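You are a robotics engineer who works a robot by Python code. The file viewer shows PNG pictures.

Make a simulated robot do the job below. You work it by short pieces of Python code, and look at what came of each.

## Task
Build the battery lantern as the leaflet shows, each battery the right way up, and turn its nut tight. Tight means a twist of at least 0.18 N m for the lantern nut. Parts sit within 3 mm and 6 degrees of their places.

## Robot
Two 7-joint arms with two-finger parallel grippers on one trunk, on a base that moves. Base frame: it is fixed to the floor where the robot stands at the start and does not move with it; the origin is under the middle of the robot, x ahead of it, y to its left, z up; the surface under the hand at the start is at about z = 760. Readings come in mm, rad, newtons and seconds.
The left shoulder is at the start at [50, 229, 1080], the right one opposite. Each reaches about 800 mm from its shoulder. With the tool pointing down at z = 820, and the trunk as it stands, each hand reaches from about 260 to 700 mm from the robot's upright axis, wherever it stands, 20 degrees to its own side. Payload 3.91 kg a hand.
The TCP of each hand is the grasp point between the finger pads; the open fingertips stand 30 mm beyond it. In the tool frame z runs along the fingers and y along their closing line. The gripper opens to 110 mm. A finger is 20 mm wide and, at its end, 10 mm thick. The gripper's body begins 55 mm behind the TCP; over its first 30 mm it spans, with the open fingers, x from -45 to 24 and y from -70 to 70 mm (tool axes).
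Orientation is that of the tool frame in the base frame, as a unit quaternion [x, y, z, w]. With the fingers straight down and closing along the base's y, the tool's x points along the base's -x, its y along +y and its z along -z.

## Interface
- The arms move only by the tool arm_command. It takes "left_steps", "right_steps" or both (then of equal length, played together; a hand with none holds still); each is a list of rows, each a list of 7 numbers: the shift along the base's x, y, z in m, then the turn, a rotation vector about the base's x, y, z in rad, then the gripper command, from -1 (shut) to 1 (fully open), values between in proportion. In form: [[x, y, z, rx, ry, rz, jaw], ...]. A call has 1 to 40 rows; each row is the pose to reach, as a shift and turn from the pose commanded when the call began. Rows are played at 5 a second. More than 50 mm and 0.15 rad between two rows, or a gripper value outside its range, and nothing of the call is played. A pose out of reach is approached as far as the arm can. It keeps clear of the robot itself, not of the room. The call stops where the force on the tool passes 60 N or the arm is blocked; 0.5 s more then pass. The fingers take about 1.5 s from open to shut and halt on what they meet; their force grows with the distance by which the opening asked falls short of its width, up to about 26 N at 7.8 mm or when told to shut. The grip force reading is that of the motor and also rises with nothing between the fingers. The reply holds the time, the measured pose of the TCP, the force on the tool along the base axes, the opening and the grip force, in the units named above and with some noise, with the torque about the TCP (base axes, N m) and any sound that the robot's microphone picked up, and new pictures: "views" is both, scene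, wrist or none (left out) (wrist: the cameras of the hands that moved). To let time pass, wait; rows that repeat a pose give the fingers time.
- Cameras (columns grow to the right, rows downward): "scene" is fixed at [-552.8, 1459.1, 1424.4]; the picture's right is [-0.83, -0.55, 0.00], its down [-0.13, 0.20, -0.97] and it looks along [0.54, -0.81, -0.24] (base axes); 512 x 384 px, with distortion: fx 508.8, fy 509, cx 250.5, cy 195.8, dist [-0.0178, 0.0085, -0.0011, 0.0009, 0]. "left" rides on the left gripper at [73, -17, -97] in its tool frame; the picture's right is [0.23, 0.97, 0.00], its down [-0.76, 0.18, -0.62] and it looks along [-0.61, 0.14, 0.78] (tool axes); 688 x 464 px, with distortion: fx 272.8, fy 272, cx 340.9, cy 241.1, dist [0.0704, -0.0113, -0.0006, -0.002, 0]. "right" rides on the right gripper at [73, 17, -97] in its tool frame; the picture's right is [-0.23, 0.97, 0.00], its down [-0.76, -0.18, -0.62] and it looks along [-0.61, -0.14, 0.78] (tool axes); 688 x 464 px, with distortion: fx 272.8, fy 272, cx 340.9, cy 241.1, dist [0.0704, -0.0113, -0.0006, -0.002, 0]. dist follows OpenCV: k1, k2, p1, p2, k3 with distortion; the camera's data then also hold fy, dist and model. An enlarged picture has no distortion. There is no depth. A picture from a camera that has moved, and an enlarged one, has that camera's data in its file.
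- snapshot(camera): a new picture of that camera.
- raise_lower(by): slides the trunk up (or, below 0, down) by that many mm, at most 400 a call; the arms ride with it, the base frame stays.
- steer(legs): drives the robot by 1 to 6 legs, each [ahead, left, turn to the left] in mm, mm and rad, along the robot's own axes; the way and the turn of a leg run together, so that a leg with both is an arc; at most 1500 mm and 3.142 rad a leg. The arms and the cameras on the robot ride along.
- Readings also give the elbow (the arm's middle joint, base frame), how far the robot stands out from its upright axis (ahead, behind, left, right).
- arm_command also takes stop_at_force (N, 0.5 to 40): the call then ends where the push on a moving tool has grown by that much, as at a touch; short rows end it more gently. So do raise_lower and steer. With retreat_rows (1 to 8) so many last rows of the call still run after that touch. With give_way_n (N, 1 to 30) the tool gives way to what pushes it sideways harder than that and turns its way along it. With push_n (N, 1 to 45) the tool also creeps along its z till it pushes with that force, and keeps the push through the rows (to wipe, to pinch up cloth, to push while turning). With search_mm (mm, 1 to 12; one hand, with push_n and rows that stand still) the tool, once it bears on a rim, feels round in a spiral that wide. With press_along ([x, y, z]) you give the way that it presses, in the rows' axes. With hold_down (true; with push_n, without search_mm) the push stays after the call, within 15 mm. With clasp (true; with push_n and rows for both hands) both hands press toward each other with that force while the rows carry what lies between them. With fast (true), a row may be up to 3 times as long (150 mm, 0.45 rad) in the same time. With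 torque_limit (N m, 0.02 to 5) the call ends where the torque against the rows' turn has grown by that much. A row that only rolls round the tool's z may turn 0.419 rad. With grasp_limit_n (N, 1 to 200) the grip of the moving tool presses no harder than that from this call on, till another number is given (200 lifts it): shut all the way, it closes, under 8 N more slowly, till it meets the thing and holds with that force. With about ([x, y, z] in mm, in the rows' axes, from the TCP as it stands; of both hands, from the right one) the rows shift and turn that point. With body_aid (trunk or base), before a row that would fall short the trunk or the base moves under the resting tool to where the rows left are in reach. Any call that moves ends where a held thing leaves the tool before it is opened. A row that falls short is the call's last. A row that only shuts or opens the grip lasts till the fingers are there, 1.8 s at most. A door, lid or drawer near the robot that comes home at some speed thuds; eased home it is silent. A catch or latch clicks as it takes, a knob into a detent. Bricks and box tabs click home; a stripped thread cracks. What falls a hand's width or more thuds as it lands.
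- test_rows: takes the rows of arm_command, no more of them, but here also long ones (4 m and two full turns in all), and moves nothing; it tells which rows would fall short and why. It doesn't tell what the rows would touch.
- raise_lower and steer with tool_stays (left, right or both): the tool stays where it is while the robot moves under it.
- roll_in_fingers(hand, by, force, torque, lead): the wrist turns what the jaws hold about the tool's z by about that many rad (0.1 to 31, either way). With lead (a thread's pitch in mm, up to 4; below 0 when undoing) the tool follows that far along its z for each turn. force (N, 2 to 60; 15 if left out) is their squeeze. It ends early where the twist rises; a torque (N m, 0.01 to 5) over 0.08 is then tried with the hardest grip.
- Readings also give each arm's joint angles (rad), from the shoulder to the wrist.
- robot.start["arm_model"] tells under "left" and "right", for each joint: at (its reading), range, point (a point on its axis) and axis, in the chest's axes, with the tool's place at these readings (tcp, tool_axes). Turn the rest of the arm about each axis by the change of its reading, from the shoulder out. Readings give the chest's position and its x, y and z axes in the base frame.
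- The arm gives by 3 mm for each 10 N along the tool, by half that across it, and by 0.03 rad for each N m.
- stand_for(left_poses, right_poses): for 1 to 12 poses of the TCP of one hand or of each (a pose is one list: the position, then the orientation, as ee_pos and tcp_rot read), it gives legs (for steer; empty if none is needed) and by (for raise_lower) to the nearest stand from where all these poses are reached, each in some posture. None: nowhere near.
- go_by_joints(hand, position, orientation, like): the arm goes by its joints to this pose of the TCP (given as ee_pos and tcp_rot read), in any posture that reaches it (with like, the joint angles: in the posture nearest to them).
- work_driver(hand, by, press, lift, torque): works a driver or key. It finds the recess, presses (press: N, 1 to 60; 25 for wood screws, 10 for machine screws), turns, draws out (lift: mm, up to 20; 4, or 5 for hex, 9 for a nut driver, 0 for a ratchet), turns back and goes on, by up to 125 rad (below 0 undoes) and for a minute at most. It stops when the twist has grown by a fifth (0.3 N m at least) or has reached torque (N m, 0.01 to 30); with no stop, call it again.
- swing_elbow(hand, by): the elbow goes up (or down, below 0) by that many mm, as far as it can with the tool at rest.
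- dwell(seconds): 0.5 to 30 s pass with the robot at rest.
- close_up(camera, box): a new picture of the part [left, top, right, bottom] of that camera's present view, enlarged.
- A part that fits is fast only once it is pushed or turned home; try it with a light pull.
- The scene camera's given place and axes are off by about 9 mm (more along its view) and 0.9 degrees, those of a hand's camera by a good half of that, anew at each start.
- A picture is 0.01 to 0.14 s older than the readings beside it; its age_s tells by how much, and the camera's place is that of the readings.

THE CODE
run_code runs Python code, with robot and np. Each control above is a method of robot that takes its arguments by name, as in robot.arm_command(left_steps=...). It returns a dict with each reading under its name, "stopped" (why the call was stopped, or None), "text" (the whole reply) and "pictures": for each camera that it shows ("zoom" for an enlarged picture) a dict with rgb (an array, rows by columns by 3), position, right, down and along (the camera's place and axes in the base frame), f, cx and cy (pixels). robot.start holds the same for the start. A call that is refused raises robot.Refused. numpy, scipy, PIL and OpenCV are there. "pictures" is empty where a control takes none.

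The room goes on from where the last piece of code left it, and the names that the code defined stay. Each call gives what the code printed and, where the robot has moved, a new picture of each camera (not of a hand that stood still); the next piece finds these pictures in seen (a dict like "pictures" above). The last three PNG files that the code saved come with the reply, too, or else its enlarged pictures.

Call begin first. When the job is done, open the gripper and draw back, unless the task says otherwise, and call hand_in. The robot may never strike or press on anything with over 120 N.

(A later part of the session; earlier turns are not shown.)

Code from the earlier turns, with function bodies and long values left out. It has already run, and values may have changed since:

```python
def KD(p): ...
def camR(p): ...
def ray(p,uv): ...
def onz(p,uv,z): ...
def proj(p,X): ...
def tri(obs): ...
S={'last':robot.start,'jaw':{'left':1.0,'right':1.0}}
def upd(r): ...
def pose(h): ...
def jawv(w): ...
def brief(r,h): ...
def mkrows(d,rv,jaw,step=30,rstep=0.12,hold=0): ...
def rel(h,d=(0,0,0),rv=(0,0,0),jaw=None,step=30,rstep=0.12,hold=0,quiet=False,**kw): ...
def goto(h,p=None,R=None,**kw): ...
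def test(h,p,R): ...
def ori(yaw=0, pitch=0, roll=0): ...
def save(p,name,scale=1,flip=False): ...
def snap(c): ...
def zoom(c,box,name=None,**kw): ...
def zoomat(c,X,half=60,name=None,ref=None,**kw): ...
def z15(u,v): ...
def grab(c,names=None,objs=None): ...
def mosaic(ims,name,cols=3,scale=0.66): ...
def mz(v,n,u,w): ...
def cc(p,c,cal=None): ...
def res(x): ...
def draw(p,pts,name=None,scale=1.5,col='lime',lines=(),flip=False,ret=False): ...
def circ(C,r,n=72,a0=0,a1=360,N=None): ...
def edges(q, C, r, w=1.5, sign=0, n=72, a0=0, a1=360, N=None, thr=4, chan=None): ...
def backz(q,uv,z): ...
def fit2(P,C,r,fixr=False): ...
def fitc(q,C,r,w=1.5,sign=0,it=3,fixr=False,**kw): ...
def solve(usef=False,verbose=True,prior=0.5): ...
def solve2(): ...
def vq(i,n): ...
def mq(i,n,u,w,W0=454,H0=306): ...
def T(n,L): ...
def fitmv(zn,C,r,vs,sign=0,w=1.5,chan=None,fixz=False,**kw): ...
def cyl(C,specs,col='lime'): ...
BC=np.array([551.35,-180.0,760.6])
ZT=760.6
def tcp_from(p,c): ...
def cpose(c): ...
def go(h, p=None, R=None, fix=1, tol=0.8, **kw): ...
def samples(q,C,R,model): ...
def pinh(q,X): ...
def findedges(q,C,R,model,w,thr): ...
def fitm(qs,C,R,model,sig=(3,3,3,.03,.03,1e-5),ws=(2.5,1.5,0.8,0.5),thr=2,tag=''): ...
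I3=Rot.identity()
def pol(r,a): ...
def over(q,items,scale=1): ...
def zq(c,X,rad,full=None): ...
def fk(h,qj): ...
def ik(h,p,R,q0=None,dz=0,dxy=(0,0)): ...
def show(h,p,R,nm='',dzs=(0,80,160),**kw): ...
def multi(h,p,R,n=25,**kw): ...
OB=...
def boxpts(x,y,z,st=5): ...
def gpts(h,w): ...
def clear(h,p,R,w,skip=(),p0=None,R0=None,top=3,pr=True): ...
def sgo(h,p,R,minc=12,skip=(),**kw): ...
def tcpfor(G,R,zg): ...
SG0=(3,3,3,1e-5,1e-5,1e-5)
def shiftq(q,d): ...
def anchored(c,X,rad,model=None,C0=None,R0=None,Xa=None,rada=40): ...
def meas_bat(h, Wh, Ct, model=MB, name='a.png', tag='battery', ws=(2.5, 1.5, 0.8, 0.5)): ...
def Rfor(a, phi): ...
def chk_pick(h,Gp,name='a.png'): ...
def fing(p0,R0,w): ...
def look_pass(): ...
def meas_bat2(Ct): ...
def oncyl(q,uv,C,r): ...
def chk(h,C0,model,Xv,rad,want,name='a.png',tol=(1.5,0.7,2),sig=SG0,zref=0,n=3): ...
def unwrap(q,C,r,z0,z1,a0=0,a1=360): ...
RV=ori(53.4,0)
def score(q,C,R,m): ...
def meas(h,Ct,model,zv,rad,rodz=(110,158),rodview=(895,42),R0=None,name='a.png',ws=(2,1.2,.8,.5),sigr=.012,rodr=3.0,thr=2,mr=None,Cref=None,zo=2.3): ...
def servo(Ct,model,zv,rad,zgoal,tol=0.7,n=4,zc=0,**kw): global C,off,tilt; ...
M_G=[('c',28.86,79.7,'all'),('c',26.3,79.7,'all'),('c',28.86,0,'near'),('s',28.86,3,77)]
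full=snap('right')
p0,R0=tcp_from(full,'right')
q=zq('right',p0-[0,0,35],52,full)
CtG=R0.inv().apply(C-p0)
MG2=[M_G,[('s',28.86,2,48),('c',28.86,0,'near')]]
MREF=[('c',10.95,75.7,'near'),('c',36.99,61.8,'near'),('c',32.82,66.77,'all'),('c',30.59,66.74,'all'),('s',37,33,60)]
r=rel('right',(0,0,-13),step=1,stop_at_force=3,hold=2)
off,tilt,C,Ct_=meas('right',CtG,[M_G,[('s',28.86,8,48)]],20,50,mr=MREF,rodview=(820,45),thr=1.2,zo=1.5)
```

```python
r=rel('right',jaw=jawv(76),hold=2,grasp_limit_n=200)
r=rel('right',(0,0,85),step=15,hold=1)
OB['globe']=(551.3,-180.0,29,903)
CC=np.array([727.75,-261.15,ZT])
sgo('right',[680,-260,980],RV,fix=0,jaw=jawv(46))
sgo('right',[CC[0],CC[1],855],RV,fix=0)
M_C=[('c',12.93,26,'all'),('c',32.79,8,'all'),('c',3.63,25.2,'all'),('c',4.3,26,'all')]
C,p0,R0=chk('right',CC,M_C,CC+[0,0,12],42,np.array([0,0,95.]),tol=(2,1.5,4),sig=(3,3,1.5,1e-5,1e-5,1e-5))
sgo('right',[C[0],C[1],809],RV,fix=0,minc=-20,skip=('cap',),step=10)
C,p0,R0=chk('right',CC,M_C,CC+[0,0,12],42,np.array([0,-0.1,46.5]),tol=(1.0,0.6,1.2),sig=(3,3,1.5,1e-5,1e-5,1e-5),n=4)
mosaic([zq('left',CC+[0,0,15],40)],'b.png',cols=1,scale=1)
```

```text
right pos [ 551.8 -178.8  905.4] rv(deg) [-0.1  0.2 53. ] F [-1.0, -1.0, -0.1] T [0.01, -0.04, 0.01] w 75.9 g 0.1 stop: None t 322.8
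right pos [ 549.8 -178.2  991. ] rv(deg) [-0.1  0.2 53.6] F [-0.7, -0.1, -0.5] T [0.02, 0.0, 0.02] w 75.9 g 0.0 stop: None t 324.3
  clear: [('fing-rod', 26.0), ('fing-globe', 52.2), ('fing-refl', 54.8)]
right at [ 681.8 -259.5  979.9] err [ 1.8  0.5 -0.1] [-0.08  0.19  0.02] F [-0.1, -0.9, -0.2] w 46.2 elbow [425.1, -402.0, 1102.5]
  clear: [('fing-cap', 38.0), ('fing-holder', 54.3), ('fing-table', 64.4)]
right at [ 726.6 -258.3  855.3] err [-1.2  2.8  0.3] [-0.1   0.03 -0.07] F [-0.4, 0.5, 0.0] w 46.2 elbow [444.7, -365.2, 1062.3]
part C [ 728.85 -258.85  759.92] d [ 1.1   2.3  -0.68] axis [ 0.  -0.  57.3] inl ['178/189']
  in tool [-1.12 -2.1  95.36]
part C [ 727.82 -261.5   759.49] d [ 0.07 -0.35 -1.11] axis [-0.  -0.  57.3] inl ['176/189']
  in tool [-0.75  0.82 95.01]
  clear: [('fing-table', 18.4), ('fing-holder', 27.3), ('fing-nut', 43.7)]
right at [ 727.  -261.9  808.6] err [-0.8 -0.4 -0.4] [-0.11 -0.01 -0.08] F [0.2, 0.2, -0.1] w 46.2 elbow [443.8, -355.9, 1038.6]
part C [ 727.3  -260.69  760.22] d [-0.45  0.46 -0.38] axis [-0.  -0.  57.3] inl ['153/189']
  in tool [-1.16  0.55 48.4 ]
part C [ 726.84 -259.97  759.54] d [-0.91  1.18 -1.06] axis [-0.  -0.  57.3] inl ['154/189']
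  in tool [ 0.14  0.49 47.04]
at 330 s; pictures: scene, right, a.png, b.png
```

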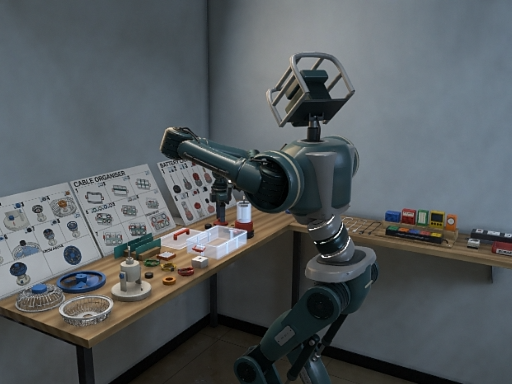

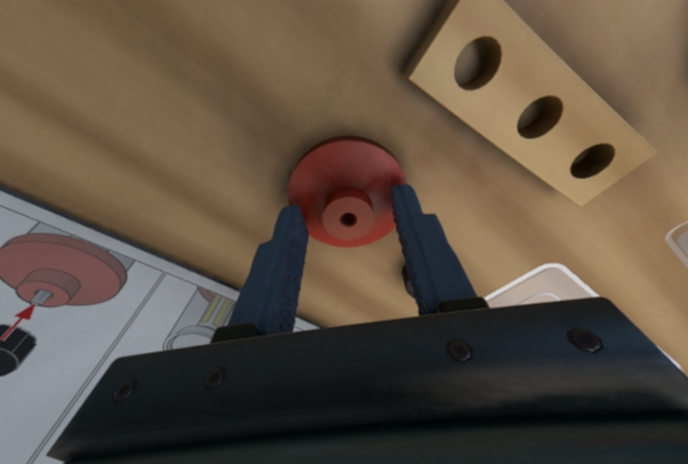

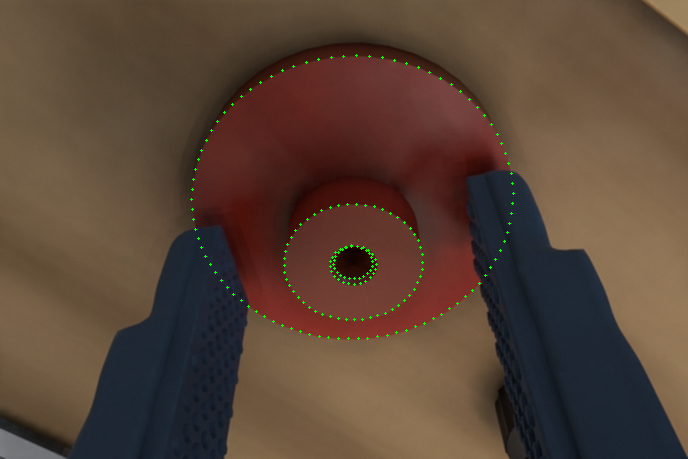

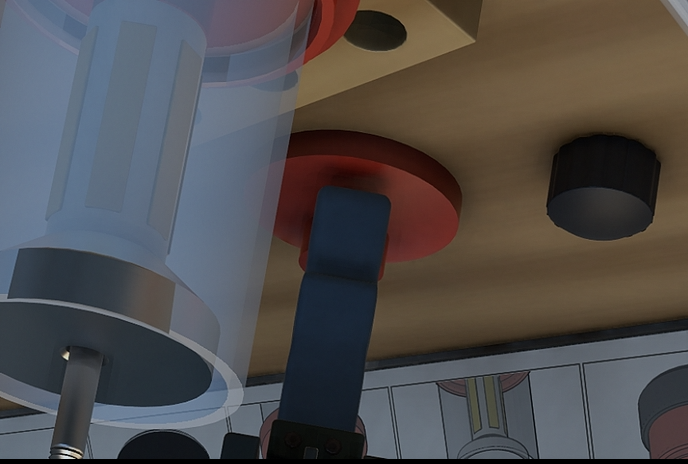

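```python
r=rel('right',(0,0,-1),hold=1)
r=rel('right',jaw=-1,hold=2)
assert 22<r['right_grip_width']<28
r=rel('right',(0,0,30),step=8,hold=1);del OB['cap']
full=snap('right');p0,R0=tcp_from(full,'right');q=zq('right',p0-[0,0,32],42,full)
C,R=fitm([q],p0+R0.apply([0,0,46]),I3,M_C,sig=(2,2,2,.01,.01,1e-5),tag='held');CtC=R0.inv().apply(C-p0);print(CtC)
save(over(q,[(C,R,M_C,'lime')]),'b.png')
sgo('right',[690,-245,995],RV,fix=0)
sgo('right',np.array([551.5,-179.7,943])-RV.apply(CtC),RV,step=25,minc=10)
MC2=[M_C,[('s',32.8,0.5,7.5),('c',32.79,8,'all'),('c',32.79,0,'near'),('s',12.95,17,25)]]
MGR=[('c',28.86,141.5,'all'),('s',28.86,75,140),('c',36.99,61.8,'near'),('c',32.82,66.77,'near'),('s',37,33,60)]
MRT=[('s',3.0,142,156)]
def meas2(Ct,ms,zv,rad,refs,name='a.png',sigr=.006,thr=1.5,zo=2.0):
    ims=[];A=[];b=[];ax=[]
    for c,m,(mr,zr,rr) in zip(('right','left'),ms,refs):
        full=snap(c);qa=zq(c,[BC[0],BC[1],zr],rr,full)
        Ca,_=fitm([qa],BC,I3,mr,sig=(1.5,1.5,1.5,1e-5,1e-5,1e-5),ws=(2.2,1.2,.7,.5),tag=' '+c+' ref',thr=thr)
        v=(BC-qa['position'])[:2];v/=np.linalg.norm(v);n=np.array([-v[1],v[0],0]);p0,Rt=tcp_from(full,c)
        if c=='right': pr,Rr=p0,Rt;Cp=pr+Rr.apply(Ct)
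        q=zq(c,Cp+[0,0,zv],rad,full);cand=[]
        for s in ([0] if c=='right' else [-4,-2,0,2,4]):
            C,R=fitm([q],Cp+n*s+[0,0,0 if c=='right' else zo],I3,m,sig=(2,2,3,sigr,sigr,1e-5),ws=(2,1.2,.8,.5),tag=None,thr=thr);cand.append((score(q,C,R,m),C,R))
        sc_,C,R=max(cand,key=lambda a:a[0]);print(' ',c,'part',C.round(2),'score %.2f'%sc_,'lateral %.2f'%((C-Ca)@n),'height over base %.1f'%(C-Ca)[2])
        if c=='right': Ch=C
        A.append(n[:2]);b.append((C-Ca)@n);ax.append(R.apply([0,0,1])@n);ims.append(over(q,[(C,R,m,'lime'),(Ca,I3,mr,'red')]))
    off=np.linalg.solve(A,b);tilt=np.degrees(np.linalg.solve(A,ax))
    print('OFFSET',off.round(2),'tilt(deg)',tilt.round(2),'z',Ch[2].round(1),'in tool',Rr.inv().apply(Ch-pr).round(2))
    mosaic(ims,name,cols=2,scale=1);return off,tilt,Ch
REFS=[([('c',36.99,61.8,'near'),('c',32.82,66.77,'near'),('c',41.75,27.9,'near'),('c',40.55,30,'near')],815,45),(MRT,912,25)]
off,tilt,C=meas2(CtC,MC2,-5,45,REFS)
```

```text
right pos [ 729.5 -258.5  806.4] rv(deg) [ 0.   0.  53.1] F [0.5, -0.8, -0.1] T [-0.03, 0.03, -0.03] w 46.2 g 0.1 stop: None t 330.7
right pos [ 729.6 -258.5  806. ] rv(deg) [-0.1 -0.2 53.2] F [-0.1, -0.1, 0.0] T [0.01, -0.02, 0.04] w 25.0 g 26.4 stop: None t 331.9
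right pos [ 729.3 -258.9  837. ] rv(deg) [-0.1 -0.2 53.2] F [0.7, -0.4, 0.0] T [-0.02, 0.02, -0.01] w 25.0 g 25.8 stop: None t 333.1
held C [ 729.27 -258.88  789.65] d [-0.12 -0.3  -0.73] axis [ 0.   0.  57.3] inl ['143/189']
[ 0.318 -0.079 46.728]
  clear: [('fing-table', 45.6), ('fing-holder', 46.8), ('fing-nut', 51.5)]
right at [ 687.6 -245.4  994.8] err [-2.4 -0.4 -0.2] [-0.01 -0.19 -0.16] F [0.2, -0.2, -0.6] w 25.0 elbow [432.7, -389.1, 1114.8]
  clear: [('fing-rod', 28.8), ('fing-globe', 56.7), ('fing-refl', 58.7)]
right at [ 550.4 -178.6  989.5] err [-1.2  0.8 -0.3] [ 0.3  -0.11  0.34] F [0.0, 0.4, -0.8] w 25.0 elbow [403.9, -424.4, 1095.6]
 right ref C [ 550.79 -180.32  760.35] d [-0.56 -0.32 -0.25] axis [-0.  -0.  57.3] inl ['69/118']
  right part [ 550.47 -178.63  942.77] score 0.79 lateral 1.48 height over base 182.4
 left ref C [ 550.93 -180.47  760.6 ] d [-0.42 -0.47  0.  ] axis [-0.  -0.  57.3] inl ['21/28']
  left part [ 550.38 -178.81  943.83] score 0.74 lateral 0.78 height over base 183.2
OFFSET [-0.46  1.58] tilt(deg) [ 0.04 -0.27] z 942.8 in tool [ 0.3  -0.13 46.7 ]
at 338 s; pictures: scene, right, b.png, a.png
```

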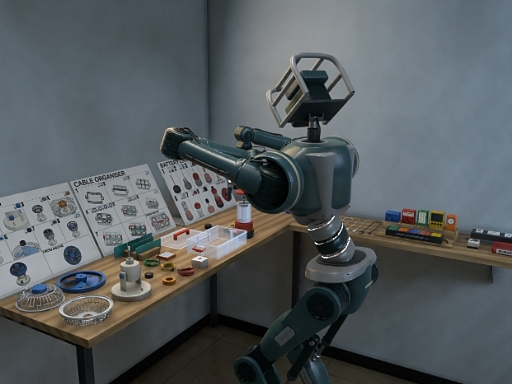

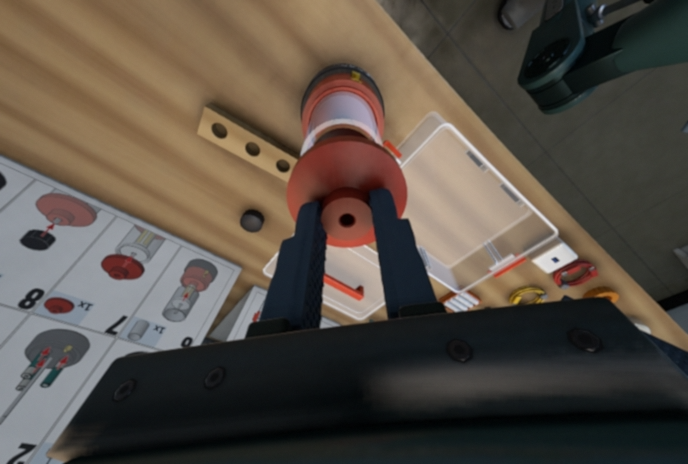

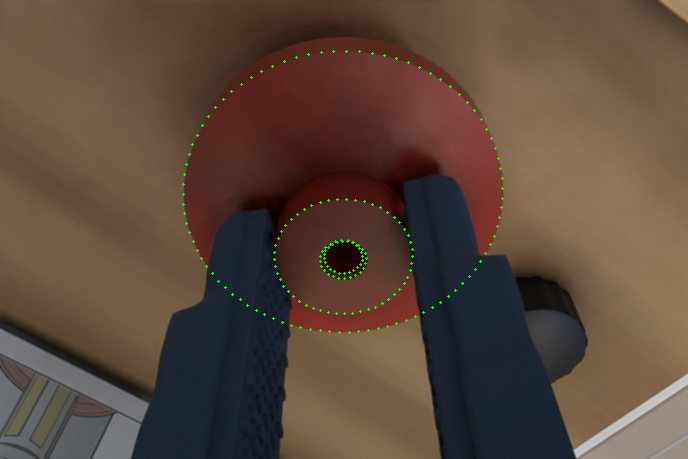

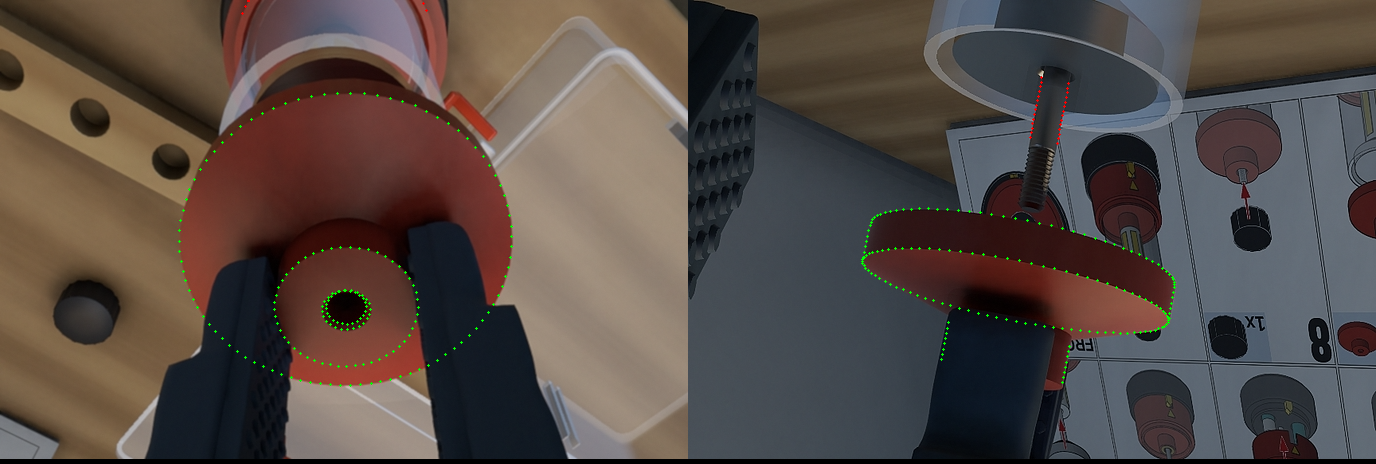

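```python
for i in range(3):
    dz=min(0,934-C[2])
    if np.linalg.norm(off)<0.8 and dz>-2: break
    k=1 if np.linalg.norm(off)>1.2 else 0.8
    rel('right',(-k*off[0],-k*off[1],dz),step=4,hold=3,quiet=True)
    off,tilt,C=meas2(CtC,MC2,-5,45,REFS)
```

```text
right ref C [ 551.21 -179.39  760.66] d [-0.14  0.61  0.06] axis [-0.   0.  57.3] inl ['74/121']
  right part [ 551.23 -179.26  935.7 ] score 0.78 lateral 0.08 height over base 175.0
 left ref C [ 550.92 -180.54  760.6 ] d [-0.43 -0.54  0.  ] axis [-0.  -0.  57.3] inl ['21/28']
  left part [ 550.69 -180.57  936.6 ] score 0.70 lateral -0.19 height over base 176.0
OFFSET [-0.19 -0.07] tilt(deg) [ 0.02 -0.21] z 935.7 in tool [ 0.28 -0.13 46.73]
at 339 s; pictures: scene, right, a.png
```

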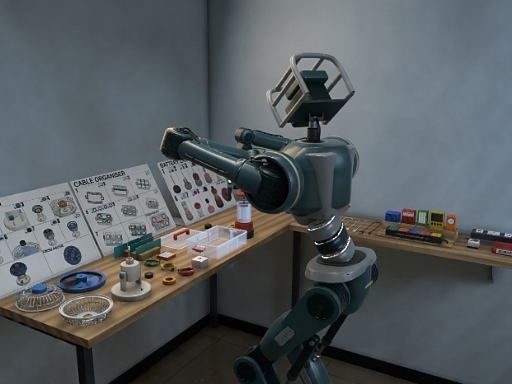

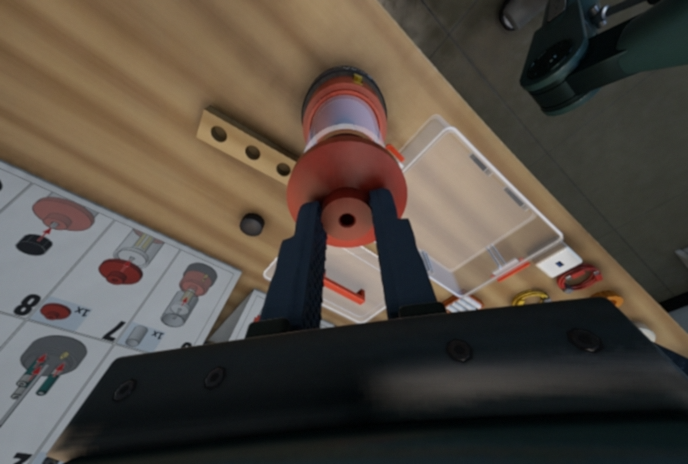

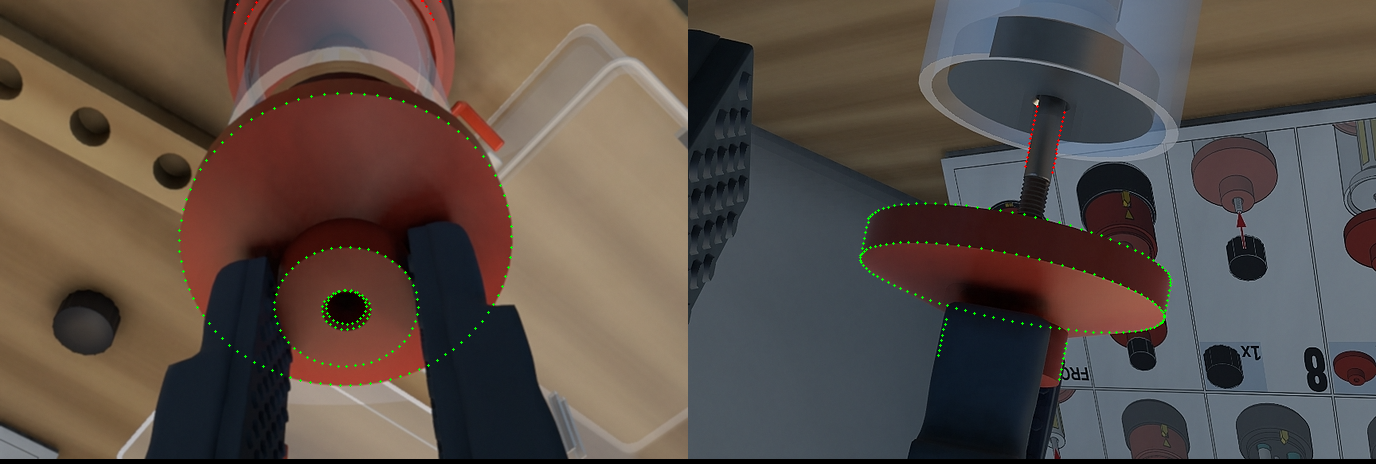

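```python
r=rel('right',(0.1,0,-24),step=1.5,stop_at_force=2.5,hold=1)
if not r['stopped']: r=rel('right',(0,0,-19),step=1,stop_at_force=3,hold=2)
MGL=[('s',28.86,75,130),('c',36.99,61.8,'near'),('c',32.82,66.77,'near'),('s',37,33,60)]
REFS2=[REFS[0],(MGL,850,60)]
off,tilt,C=meas2(CtC,MC2,0,45,REFS2)
```

```text
right pos [ 552.5 -178.8  957.4] rv(deg) [ 0.4 -0.4 53.6] F [-0.4, -0.1, -0.7] T [0.0, -0.03, 0.02] w 25.0 g 26.1 stop: None t 342.7
right pos [ 553.  -180.1  944.1] rv(deg) [ 0.2 -0.2 53.7] F [-1.1, -0.7, 0.3] T [-0.02, 0.04, 0.03] w 25.0 g 25.9 stop: stopped in row 16 (right hand): the force on the tool changed by as much as was asked; the commanded pose now lies on the row's line, as far along as the tool got t 346.5
 right ref C [ 552.22 -179.97  760.26] d [ 0.87  0.03 -0.34] axis [-0.  -0.  57.3] inl ['74/122']
  right part [ 553.06 -179.87  896.97] score 0.66 lateral -0.51 height over base 136.7
 left ref C [ 551.18 -180.69  761.21] d [-0.17 -0.69  0.61] axis [-0.  -0.  57.3] inl ['170/218']
  left part [ 551.59 -180.15  898.36] score 0.84 lateral 0.67 height over base 137.2
OFFSET [0.84 0.1 ] tilt(deg) [ 0.08 -0.14] z 897.0 in tool [ 0.28 -0.13 46.73]
at 346 s; pictures: scene, right, a.png
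```

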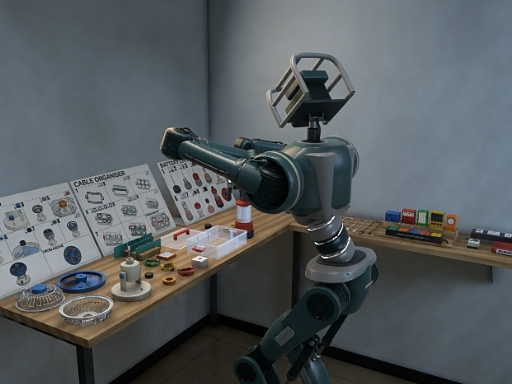

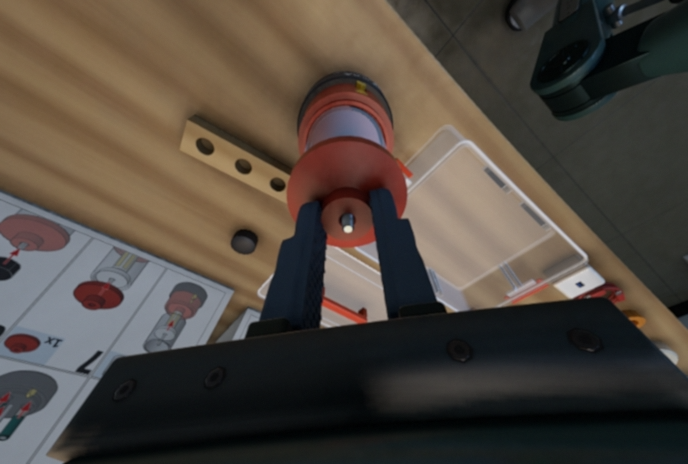

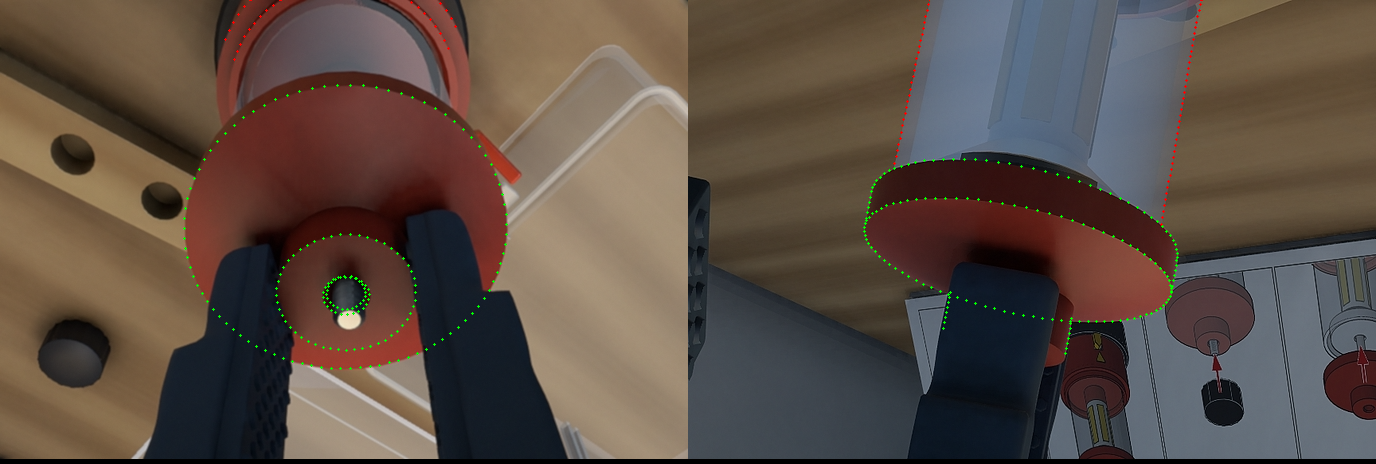

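```python
r=rel('right',jaw=jawv(46),hold=2)
r=rel('right',(0,0,50),step=15,hold=1)
OB['cap']=(551.5,-180.0,33,912);OB['caphub']=(551.5,-180.0,13,924)
print('nut top',fitmv('nut',[737,-183.2,776.5],14.3,[0,1,2,3],thr=0.8,w=1.5))
NC=np.array([737,-183.2,ZT])
sgo('right',[700,-200,985],RV,fix=0,jaw=jawv(48))
sgo('right',[NC[0],NC[1],850],RV,fix=0)
M_N=[('c',14.3,16,'all'),('c',14.6,0,'near')]
full=snap('right');q=zq('right',NC+[0,0,10],22,full)
C,R=fitm([q],NC,I3,M_N,sig=(3,3,1,1e-5,1e-5,1e-5),thr=0.8,tag='nut')
save(np.clip(over(q,[(C,R,M_N,'lime')],1.5)*1.6,0,255).astype(np.uint8),'a.png')
```

```text
right pos [ 553.1 -178.1  944.2] rv(deg) [ 0.2 -0.2 53.7] F [0.2, 0.0, 0.1] T [0.0, 0.0, 0.04] w 46.0 g 0.1 stop: None t 347.6
right pos [ 552.6 -178.5  993.1] rv(deg) [ 0.2 -0.2 53.6] F [-0.1, 0.7, -0.5] T [-0.04, 0.01, 0.0] w 46.0 g 0.1 stop: None t 348.8
nut top (array([ 737.08, -182.76,  777.08]), np.float64(14.46), np.float64(0.66), 267)
  clear: [('fing-rod', 29.5), ('fing-caphub', 36.2), ('fing-cap', 47.0)]
right at [ 699.4 -200.5  986.4] err [-0.6 -0.5  1.4] [-0.06  0.1  -0.07] F [-0.2, -0.3, 0.4] w 47.5 elbow [451.2, -355.7, 1102.9]
  clear: [('fing-lid', 35.4), ('fing-nut', 43.9), ('fing-holder', 55.3)]
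right at [ 735.5 -182.4  852.1] err [-1.5  0.8  2.1] [-0.12 -0.07 -0.09] F [-0.4, -0.5, 1.0] w 47.5 elbow [465.3, -316.8, 1055.8]
nut C [ 738.5  -181.79  761.87] d [1.5  1.41 1.27] axis [-0.  -0.  57.3] inl ['40/83']
at 352 s; pictures: scene, right, a.png
```

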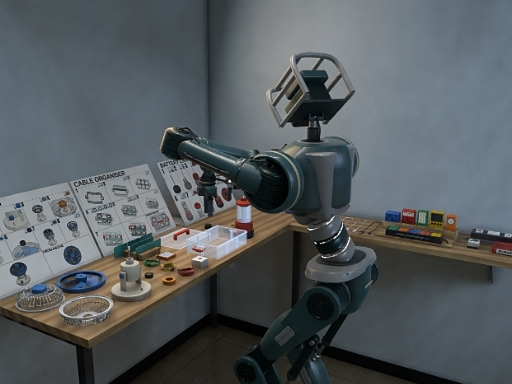

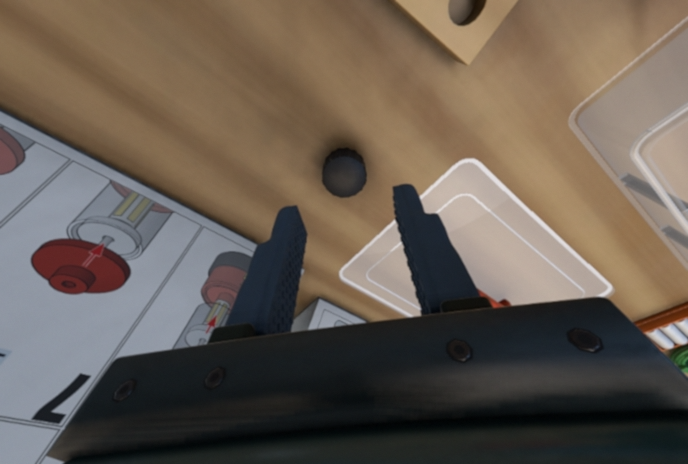

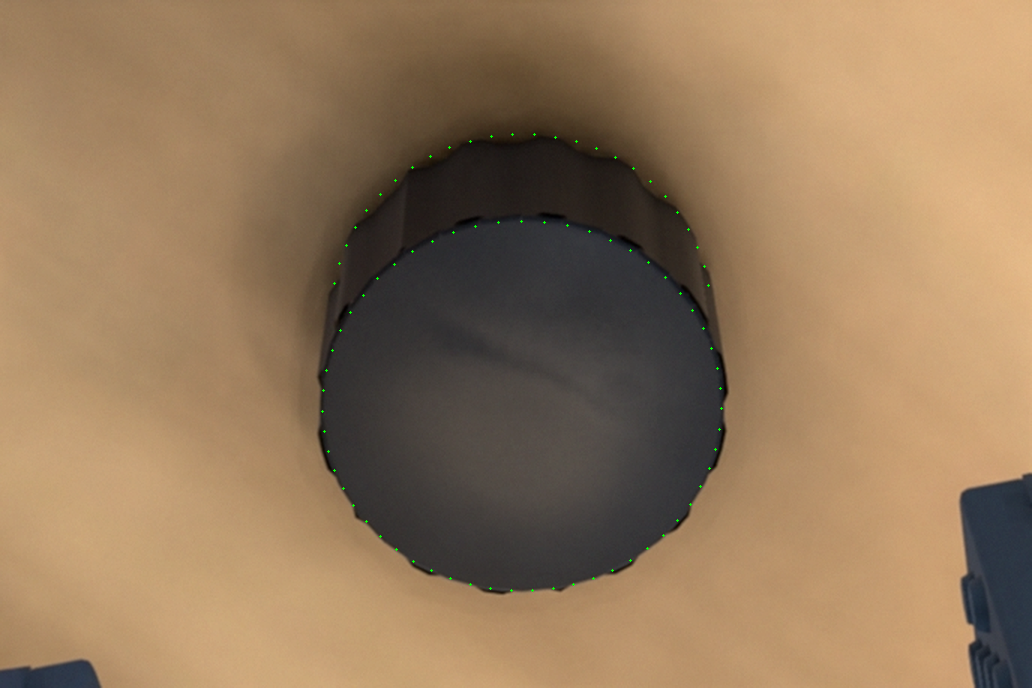

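```python
M_N=[('c',14.45,16.3,'all'),('c',14.6,0,'near')]
sgo('right',[737.3,-182.6,798],RV,fix=0,minc=4,step=10)
def chk(h,C0,model,Xv,rad,want,name='a.png',tol=(1.5,0.7,2),sig=SG0,zref=0,n=3,thr=2):
    for i in range(n):
        full=snap(h);q=zq(h,Xv,rad,full);p0,R0=tcp_from(full,h)
        C,R=fitm([q],C0,I3,model,sig=sig,tag='part',thr=thr)
        g=R0.inv().apply(C+[0,0,zref]-p0);print('  in tool',g.round(2))
        if (np.abs(g-want)<tol).all() or i==n-1: break
        rel(h,R0.apply(g-want),hold=2,quiet=True)
    save(over(q,[(C,R,model,'lime')]),name);return C,p0,R0
C,p0,R0=chk('right',[737.1,-182.8,759.8],M_N,NC+[0,0,10],22,np.array([0.2,-0.1,33.5]),tol=(0.6,0.6,1.2),sig=(3,3,.7,1e-5,1e-5,1e-5),n=6,thr=0.8)
```

```text
clear: [('fing-table', 7.4), ('fing-nut', 8.4), ('fing-lid', 19.5)]
right at [ 739.7 -180.5  795.1] err [ 2.4  2.1 -2.9] [-0.12 -0.04 -0.13] F [0.8, -0.4, 0.6] w 47.5 elbow [467.6, -295.9, 1032.6]
part C [ 736.87 -181.16  759.61] d [-0.23  1.64 -0.19] axis [ 0.   0.  57.3] inl ['41/82']
  in tool [ 2.17  1.98 35.53]
part C [ 736.89 -182.54  759.79] d [-0.21  0.26 -0.01] axis [ 0.  -0.  57.3] inl ['33/82']
  in tool [-0.81 -0.81 34.68]
part C [ 737.64 -180.86  759.96] d [0.54 1.94 0.16] axis [ 0.  -0.  57.3] inl ['41/82']
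  in tool [-0.63  0.26 34.27]
part C [ 738.47 -180.51  760.12] d [1.37 2.29 0.32] axis [ 0.   0.  57.3] inl ['38/82']
  in tool [-0.31 -0.74 33.22]
part C [ 737.83 -181.95  759.75] d [ 0.73  0.85 -0.05] axis [ 0.   0.  57.3] inl ['40/82']
  in tool [ 0.83  0.63 32.52]
part C [ 737.3  -181.61  759.84] d [0.2  1.19 0.04] axis [ 0.   0.  57.3] inl ['40/82']
  in tool [-0.38  0.12 34.18]
at 357 s; pictures: scene, right, a.png
```

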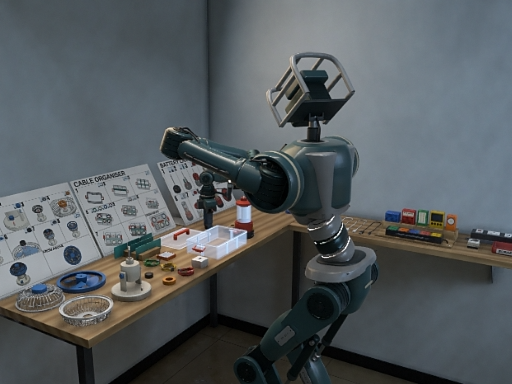

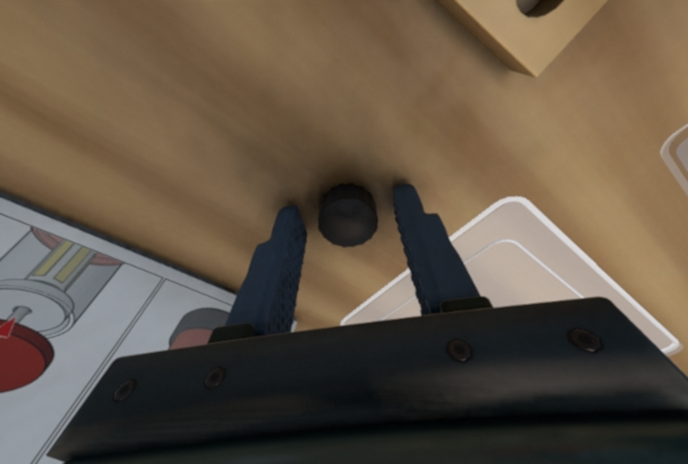

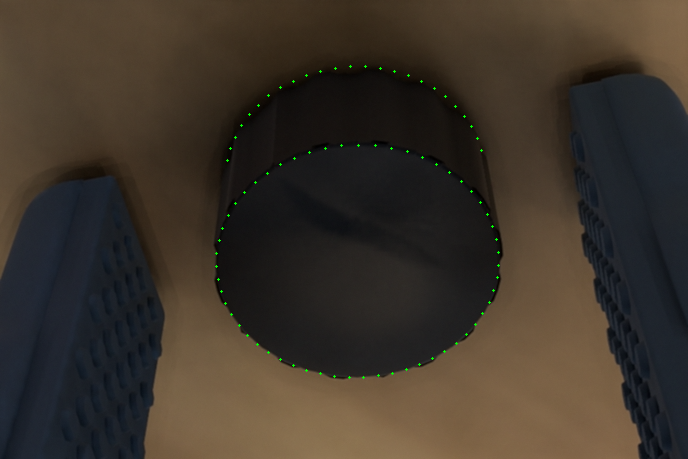

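```python
r=rel('right',jaw=-1,hold=2)
assert 25<r['right_grip_width']<32
r=rel('right',(0,0,30),step=8,hold=1);del OB['nut']
full=snap('right');p0,R0=tcp_from(full,'right');q=zq('right',p0-[0,0,25],22,full)
C,R=fitm([q],p0+R0.apply([-0.4,0,34.2]),I3,M_N,sig=(1.5,1.5,.7,.003,.003,1e-5),tag='held',thr=0.8);CtN=R0.inv().apply(C-p0);print(CtN)
save(over(q,[(C,R,M_N,'lime')]),'b.png')
sgo('right',[700,-190,985],RV,fix=0)
sgo('right',np.array([551.7,-179.7,942])-RV.apply(CtN),RV,step=25,minc=8)
MN2=[M_N,[('s',14.7,1,15),('c',14.6,0,'near')]]
REFN=[([('c',32.79,145,'all')],905,42),([('c',12.93,163,'all'),('s',2.9,164,169),('s',12.95,153,162)],922,22)]
off,tilt,C=meas2(CtN,MN2,-5,26,REFN,thr=0.8,sigr=.003)
```

```text
right pos [ 737.8 -180.7  793.7] rv(deg) [ 0.  -0.1 53.2] F [0.4, 0.1, -0.9] T [0.02, -0.02, 0.03] w 28.6 g 26.4 stop: None t 358.3
right pos [ 737.7 -181.1  824.4] rv(deg) [ 0.  -0.1 53.2] F [-0.2, -0.3, 0.3] T [0.02, -0.03, -0.01] w 28.6 g 26.0 stop: None t 359.5
held C [ 737.4  -180.13  790.93] d [ 0.12 -0.06 -0.04] axis [ 0.  -0.  57.3] inl ['40/82']
[-0.417 -0.131 34.242]
  clear: [('fing-lid', 27.8), ('fing-table', 34.5), ('fing-holder', 46.8)]
right at [ 700.3 -192.1  983.3] err [ 0.3 -2.1 -1.7] [0.4  0.09 0.41] F [-0.5, 0.7, 0.1] w 28.6 elbow [454.6, -352.2, 1106.2]
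  clear: [('fing-rod', 15.7), ('fing-caphub', 22.3), ('fing-cap', 34.2)]
right at [ 550.2 -177.9  975.9] err [-1.1  2.1 -0.4] [ 0.01  0.13 -0.1 ] F [-0.6, 0.3, 0.1] w 28.6 elbow [404.8, -426.8, 1082.8]
 right ref C [ 551.44 -179.73  759.42] d [ 0.09  0.27 -1.18] axis [ 0.   0.  57.3] inl ['56/90']
  right part [ 550.76 -177.4   941.32] score 0.51 lateral 2.20 height over base 181.9
 left ref C [ 551.24 -180.42  761.12] d [-0.11 -0.42  0.52] axis [-0.  -0.  57.3] inl ['61/81']
  left part [ 548.88 -177.    944.41] score 0.77 lateral 0.72 height over base 183.3
OFFSET [-1.    2.04] tilt(deg) [ 0.01 -0.01] z 941.3 in tool [-0.74 -0.21 34.56]
at 363 s; pictures: scene, right, b.png, a.png
```

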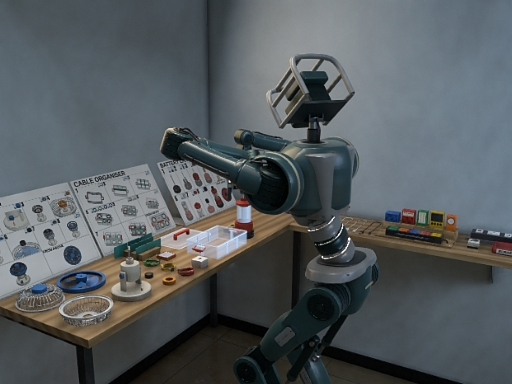

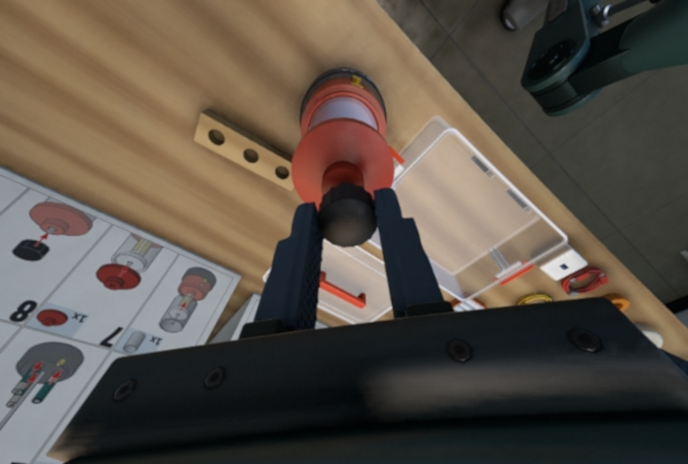

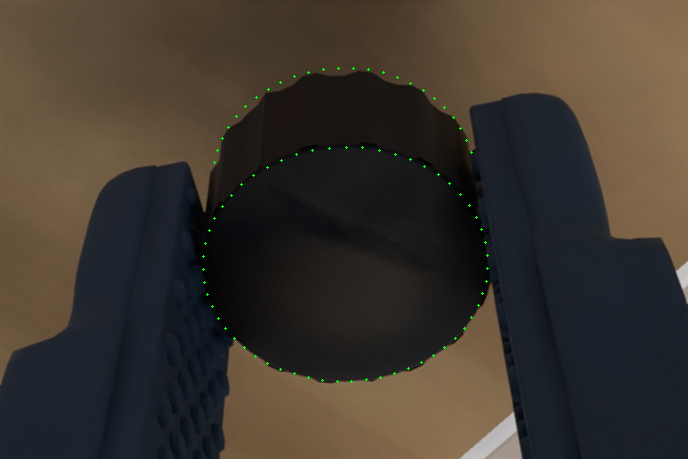

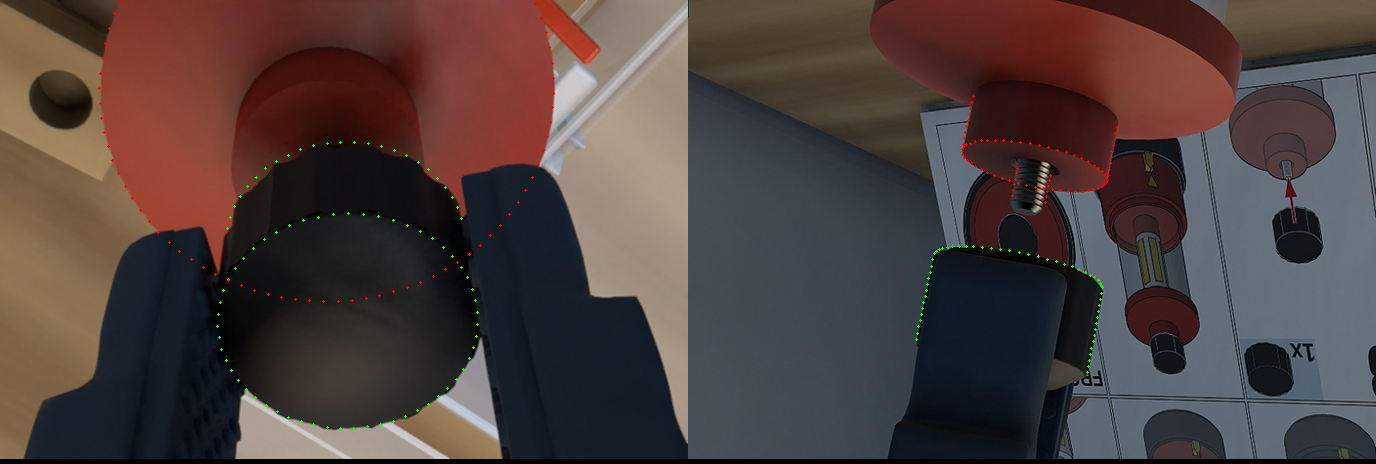

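```python
print(S['last']['text'])
r=rel('right',(1,-2,6),hold=1)
r=rel('right',rv=(0,0,np.radians(222-53.4)),rstep=0.14,hold=2)
print(r['text'])
RN=ori(222,0)
go('right',np.array([551.7,-179.7,940])-RN.apply(CtN),RN,fix=0)
off,tilt,C=meas2(CtN,MN2,-5,26,REFN,thr=0.8,sigr=.003)
```

```text
time_s: 363.4
left_ee_pos: [458.2, -50.9, 983.6]
left_tcp_rot: [0.357, 0.863, -0.138, 0.329]
left_wrist_force: [0.4, 0.3, -0.3]
left_ft_torque: [0.02, 0.02, 0.03]
left_grip_width: 110.0
left_gripper_force: 0.0
left_joint angles: [1.92, 0.29, -1.752, 2.325, -2.136, 1.108, -1.656]
left_elbow: [464.9, 312.0, 1205.0]
right_ee_pos: [551.7, -176.6, 976.6]
right_tcp_rot: [-0.447, 0.894, 0.001, 0.0]
right_wrist_force: [-0.6, 0.3, 0.1]
right_ft_torque: [0.0, 0.02, 0.0]
right_grip_width: 28.6
right_gripper_force: 26.2
right_joint angles: [1.454, 0.813, -1.227, 1.932, 1.588, -1.841, 0.176]
right_elbow: [404.8, -426.8, 1082.8]
right joints allow a turn about the tool's z of: [2.793, -3.142]
trunk travel left (down, up): [-328.0, 175.0]
robot x, y, heading: [127.0, 14.8, -0.002]
stands out: [482.0, 295.0, 364.0, 509.0]
chest position: [129.0, 14.9, 1105.1]
chest axes: [[1.0, -0.0031, 0.0], [0.0031, 1.0, -0.0001], [0.0, 0.0001, 1.0]]
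right pos [ 552.8 -178.   982.5] rv(deg) [ 0.   0.1 53.2] F [-0.3, -0.5, 0.0] T [0.0, 0.01, 0.0] w 28.6 g 25.7 stop: None t 363.9
right pos [ 552.8 -177.   982.3] rv(deg) [   0.1    0.  -138.3] F [0.4, -0.7, -0.3] T [-0.01, -0.01, -0.03] w 28.6 g 25.5 stop: None t 368.8
time_s: 368.8
left_ee_pos: [458.2, -51.0, 983.6]
left_tcp_rot: [0.357, 0.863, -0.138, 0.329]
left_wrist_force: [0.0, 0.3, 0.0]
left_mean force: [0.02, -0.06, 0.3]
left_ft_torque: [0.0, -0.04, 0.01]
left_grip_width: 110.0
left_gripper_force: 0.0
left_joint angles: [1.92, 0.29, -1.752, 2.325, -2.136, 1.108, -1.656]
left_elbow: [464.9, 312.0, 1205.0]
right_ee_pos: [552.8, -177.0, 982.3]
right_tcp_rot: [0.935, 0.356, 0.001, 0.0]
right_wrist_force: [0.4, -0.7, -0.3]
right_mean force: [0.18, -0.12, -0.25]
right_ft_torque: [-0.01, -0.01, -0.03]
right_grip_width: 28.6
right_gripper_force: 25.5
right_joint angles: [1.41, 0.794, -1.152, 1.925, 1.569, -1.892, -2.768]
right_elbow: [406.0, -425.2, 1079.6]
right joints allow a turn about the tool's z of: [5.76, -0.175]
trunk travel left (down, up): [-328.0, 175.0]
robot x, y, heading: [127.0, 14.8, -0.002]
stands out: [516.0, 295.0, 364.0, 506.0]
chest position: [129.0, 14.8, 1105.1]
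chest axes: [[1.0, -0.0031, 0.0], [0.0031, 1.0, 0.0], [0.0, 0.0, 1.0]]
right at [ 553.  -179.5  976. ] err [ 0.9 -0.   1.7] [ 0.15 -0.1  -0.1 ] F [0.0, -0.5, -1.0] w 28.6 elbow [403.3, -426.0, 1072.5]
 right ref C [ 551.51 -180.45  760.95] d [ 0.16 -0.45  0.35] axis [ 0.  -0.  57.3] inl ['9/90']
  right part [ 552.25 -179.85  941.21] score 0.55 lateral -0.14 height over base 180.3
 left ref C [ 551.2  -180.46  761.15] d [-0.15 -0.46  0.55] axis [-0.  -0.  57.3] inl ['59/81']
  left part [ 551.78 -180.    942.28] score 0.55 lateral 0.74 height over base 181.1
OFFSET [0.55 0.49] tilt(deg) [-0.  0.] z 941.2 in tool [-0.86 -0.22 34.78]
at 369 s; pictures: scene, right, a.png
```

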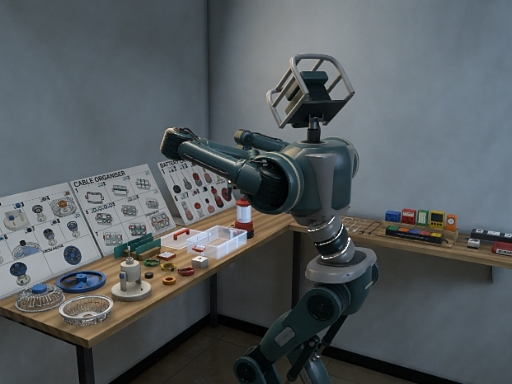

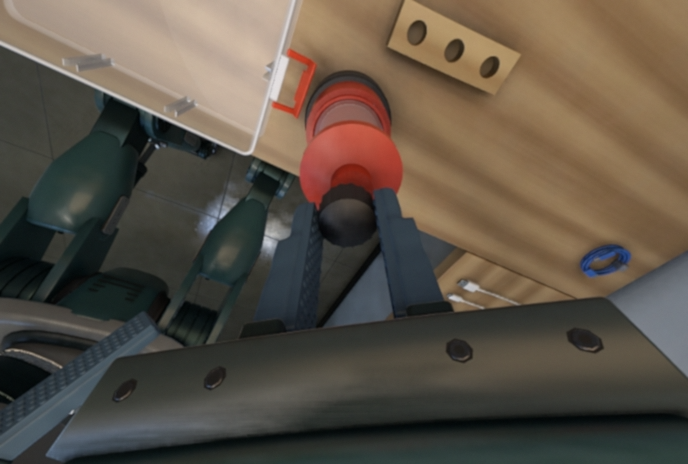

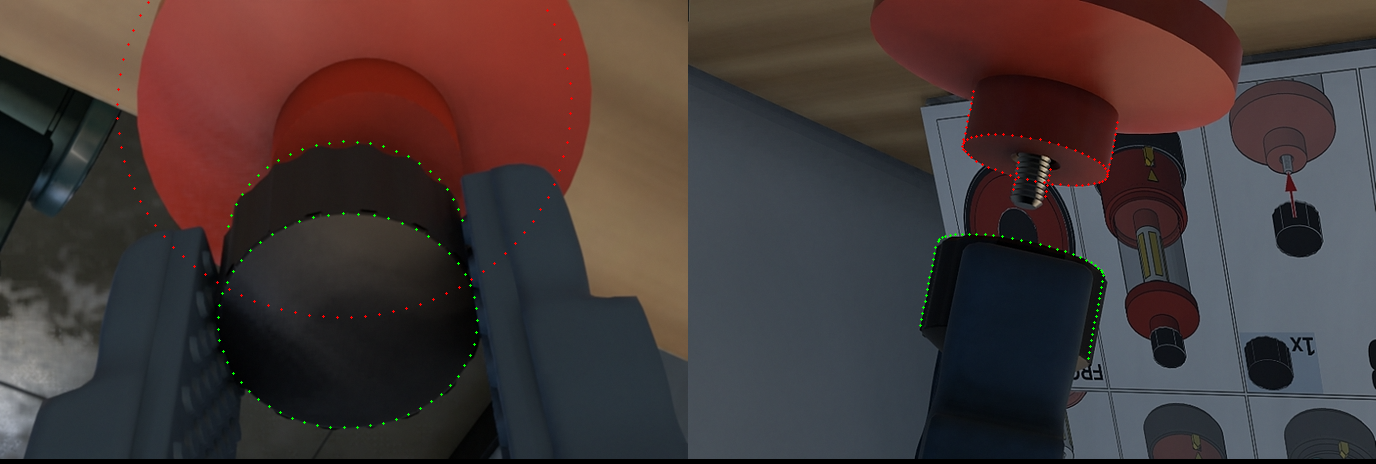

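```python
def meas3(Ct,ms,zv,rad,refs,name='a.png',sigr=.003,thr=0.8,zo=1.5):
    ims=[];A=[];b=[]
    for c,m,(mr,zr,rr) in zip(('right','left'),ms,refs):
        full=snap(c);qa=zq(c,[BC[0],BC[1],zr],rr,full)
        v=(BC-qa['position'])[:2];v/=np.linalg.norm(v);n=np.array([-v[1],v[0],0]);cand=[]
        for s in (-3,0,3):
            Ca,_=fitm([qa],BC+s*n,I3,mr,sig=(2,2,1.5,1e-5,1e-5,1e-5),ws=(2.5,1.5,.8,.5),tag=None,thr=1.5);cand.append((score(qa,Ca,I3,mr),Ca))
        sr,Ca=max(cand,key=lambda a:a[0]);p0,Rt=tcp_from(full,c)
        if c=='right': pr,Rr=p0,Rt;Cp=pr+Rr.apply(Ct)
        q=zq(c,Cp+[0,0,zv],rad,full);cand=[]
        for s in ([0] if c=='right' else [-4,-2,0,2,4]):
            C,R=fitm([q],Cp+n*s+[0,0,0 if c=='right' else zo],I3,m,sig=(2,2,3,sigr,sigr,1e-5),ws=(2,1.2,.8,.5),tag=None,thr=thr);cand.append((score(q,C,R,m),C,R))
        sc_,C,R=max(cand,key=lambda a:a[0]);print(' ',c,'ref',Ca.round(2),'%.2f'%sr,'part',C.round(2),'%.2f'%sc_,'lateral %.2f'%((C-Ca)@n),'height over base %.1f'%(C-Ca)[2])
        if c=='right': Ch=C
        A.append(n[:2]);b.append((C-Ca)@n);ims.append(over(q,[(C,R,m,'lime'),(Ca,I3,mr,'red')]))
    off=np.linalg.solve(A,b);print('OFFSET',off.round(2),'z',Ch[2].round(1))
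    mosaic(ims,name,cols=2,scale=1);return off,Ch
CtN=np.array([-0.8,-0.2,34.7])
off,C=meas3(CtN,MN2,-5,26,REFN)
```

```text
right ref [ 553.67 -182.35  760.54] 0.61 part [ 552.21 -179.84  941.17] 0.55 lateral -2.91 height over base 180.6
  left ref [ 551.23 -180.49  761.14] 0.72 part [ 551.82 -180.02  942.3 ] 0.57 lateral 0.75 height over base 181.2
OFFSET [-1.44  2.53] z 941.2
at 369 s; pictures: a.png
```

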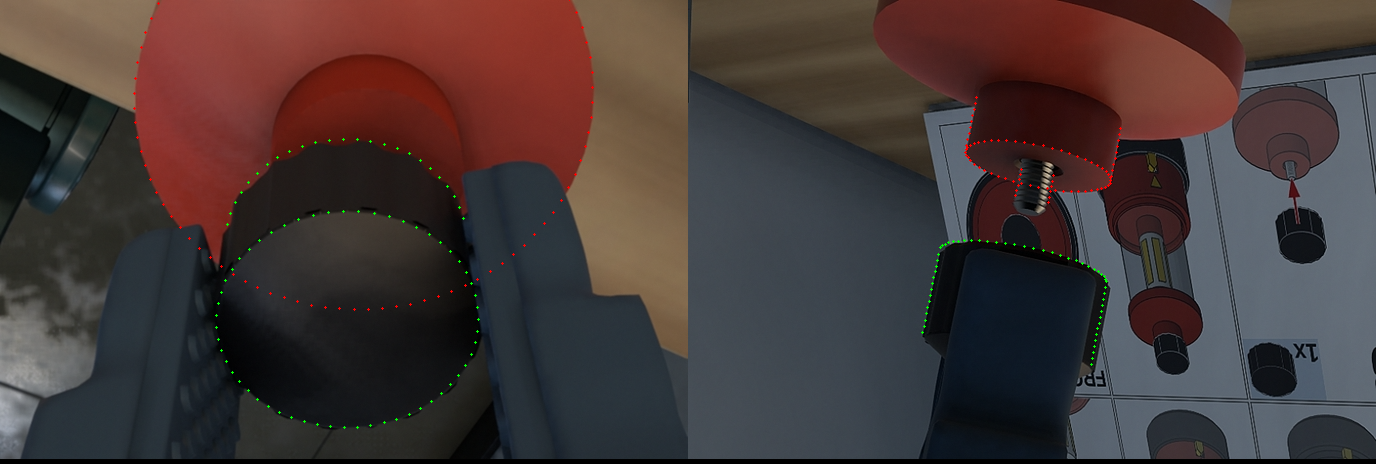

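```python
REFN=[([('c',32.79,145,'all'),('c',12.95,163,'near')],905,42),([('s',2.95,163.5,169)],925,14)]
capoff=np.array([0.6,0.1])
def nutmeas():
    off,C=meas3(CtN,MN2,-5,26,REFN)
    # right camera's reference is the cap, which sits a little off the rod
    n=np.array([0.70,-0.71]);off=off+n*(capoff@n);print('  to rod',off.round(2));return off,C
off,C=nutmeas()
for i in range(4):
    dz=min(0,934-C[2])
    if np.linalg.norm(off)<0.6 and dz>-2: break
    k=1 if np.linalg.norm(off)>1.2 else 0.8
    rel('right',(-k*off[0],-k*off[1],dz),step=4,hold=3,quiet=True)
    off,C=nutmeas()
```

```text
right ref [ 553.67 -182.35  760.58] 0.53 part [ 552.17 -179.86  941.09] 0.54 lateral -2.91 height over base 180.5
  left ref [ 550.6  -180.79  760.6 ] 0.58 part [ 551.81 -180.02  942.3 ] 0.57 lateral 1.40 height over base 181.7
OFFSET [-0.86  2.87] z 941.1
  to rod [-0.61  2.63]
  right ref [ 553.23 -181.75  760.42] 0.55 part [ 552.58 -184.65  934.36] 0.56 lateral 2.28 height over base 173.9
  left ref [ 550.9  -180.63  760.6 ] 0.58 part [ 552.07 -184.81  935.71] 0.54 lateral -2.10 height over base 175.1
OFFSET [-0.28 -2.71] z 934.4
  to rod [-0.03 -2.96]
  right ref [ 552.49 -181.21  759.16] 0.61 part [ 551.56 -180.74  931.73] 0.54 lateral -0.88 height over base 172.6
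  left ref [ 550.93 -180.5   760.6 ] 0.58 part [ 550.84 -180.37  934.82] 0.57 lateral 0.02 height over base 174.2
OFFSET [-0.61  0.66] z 931.7
  to rod [-0.37  0.41]
at 371 s; pictures: scene, right, a.png
```

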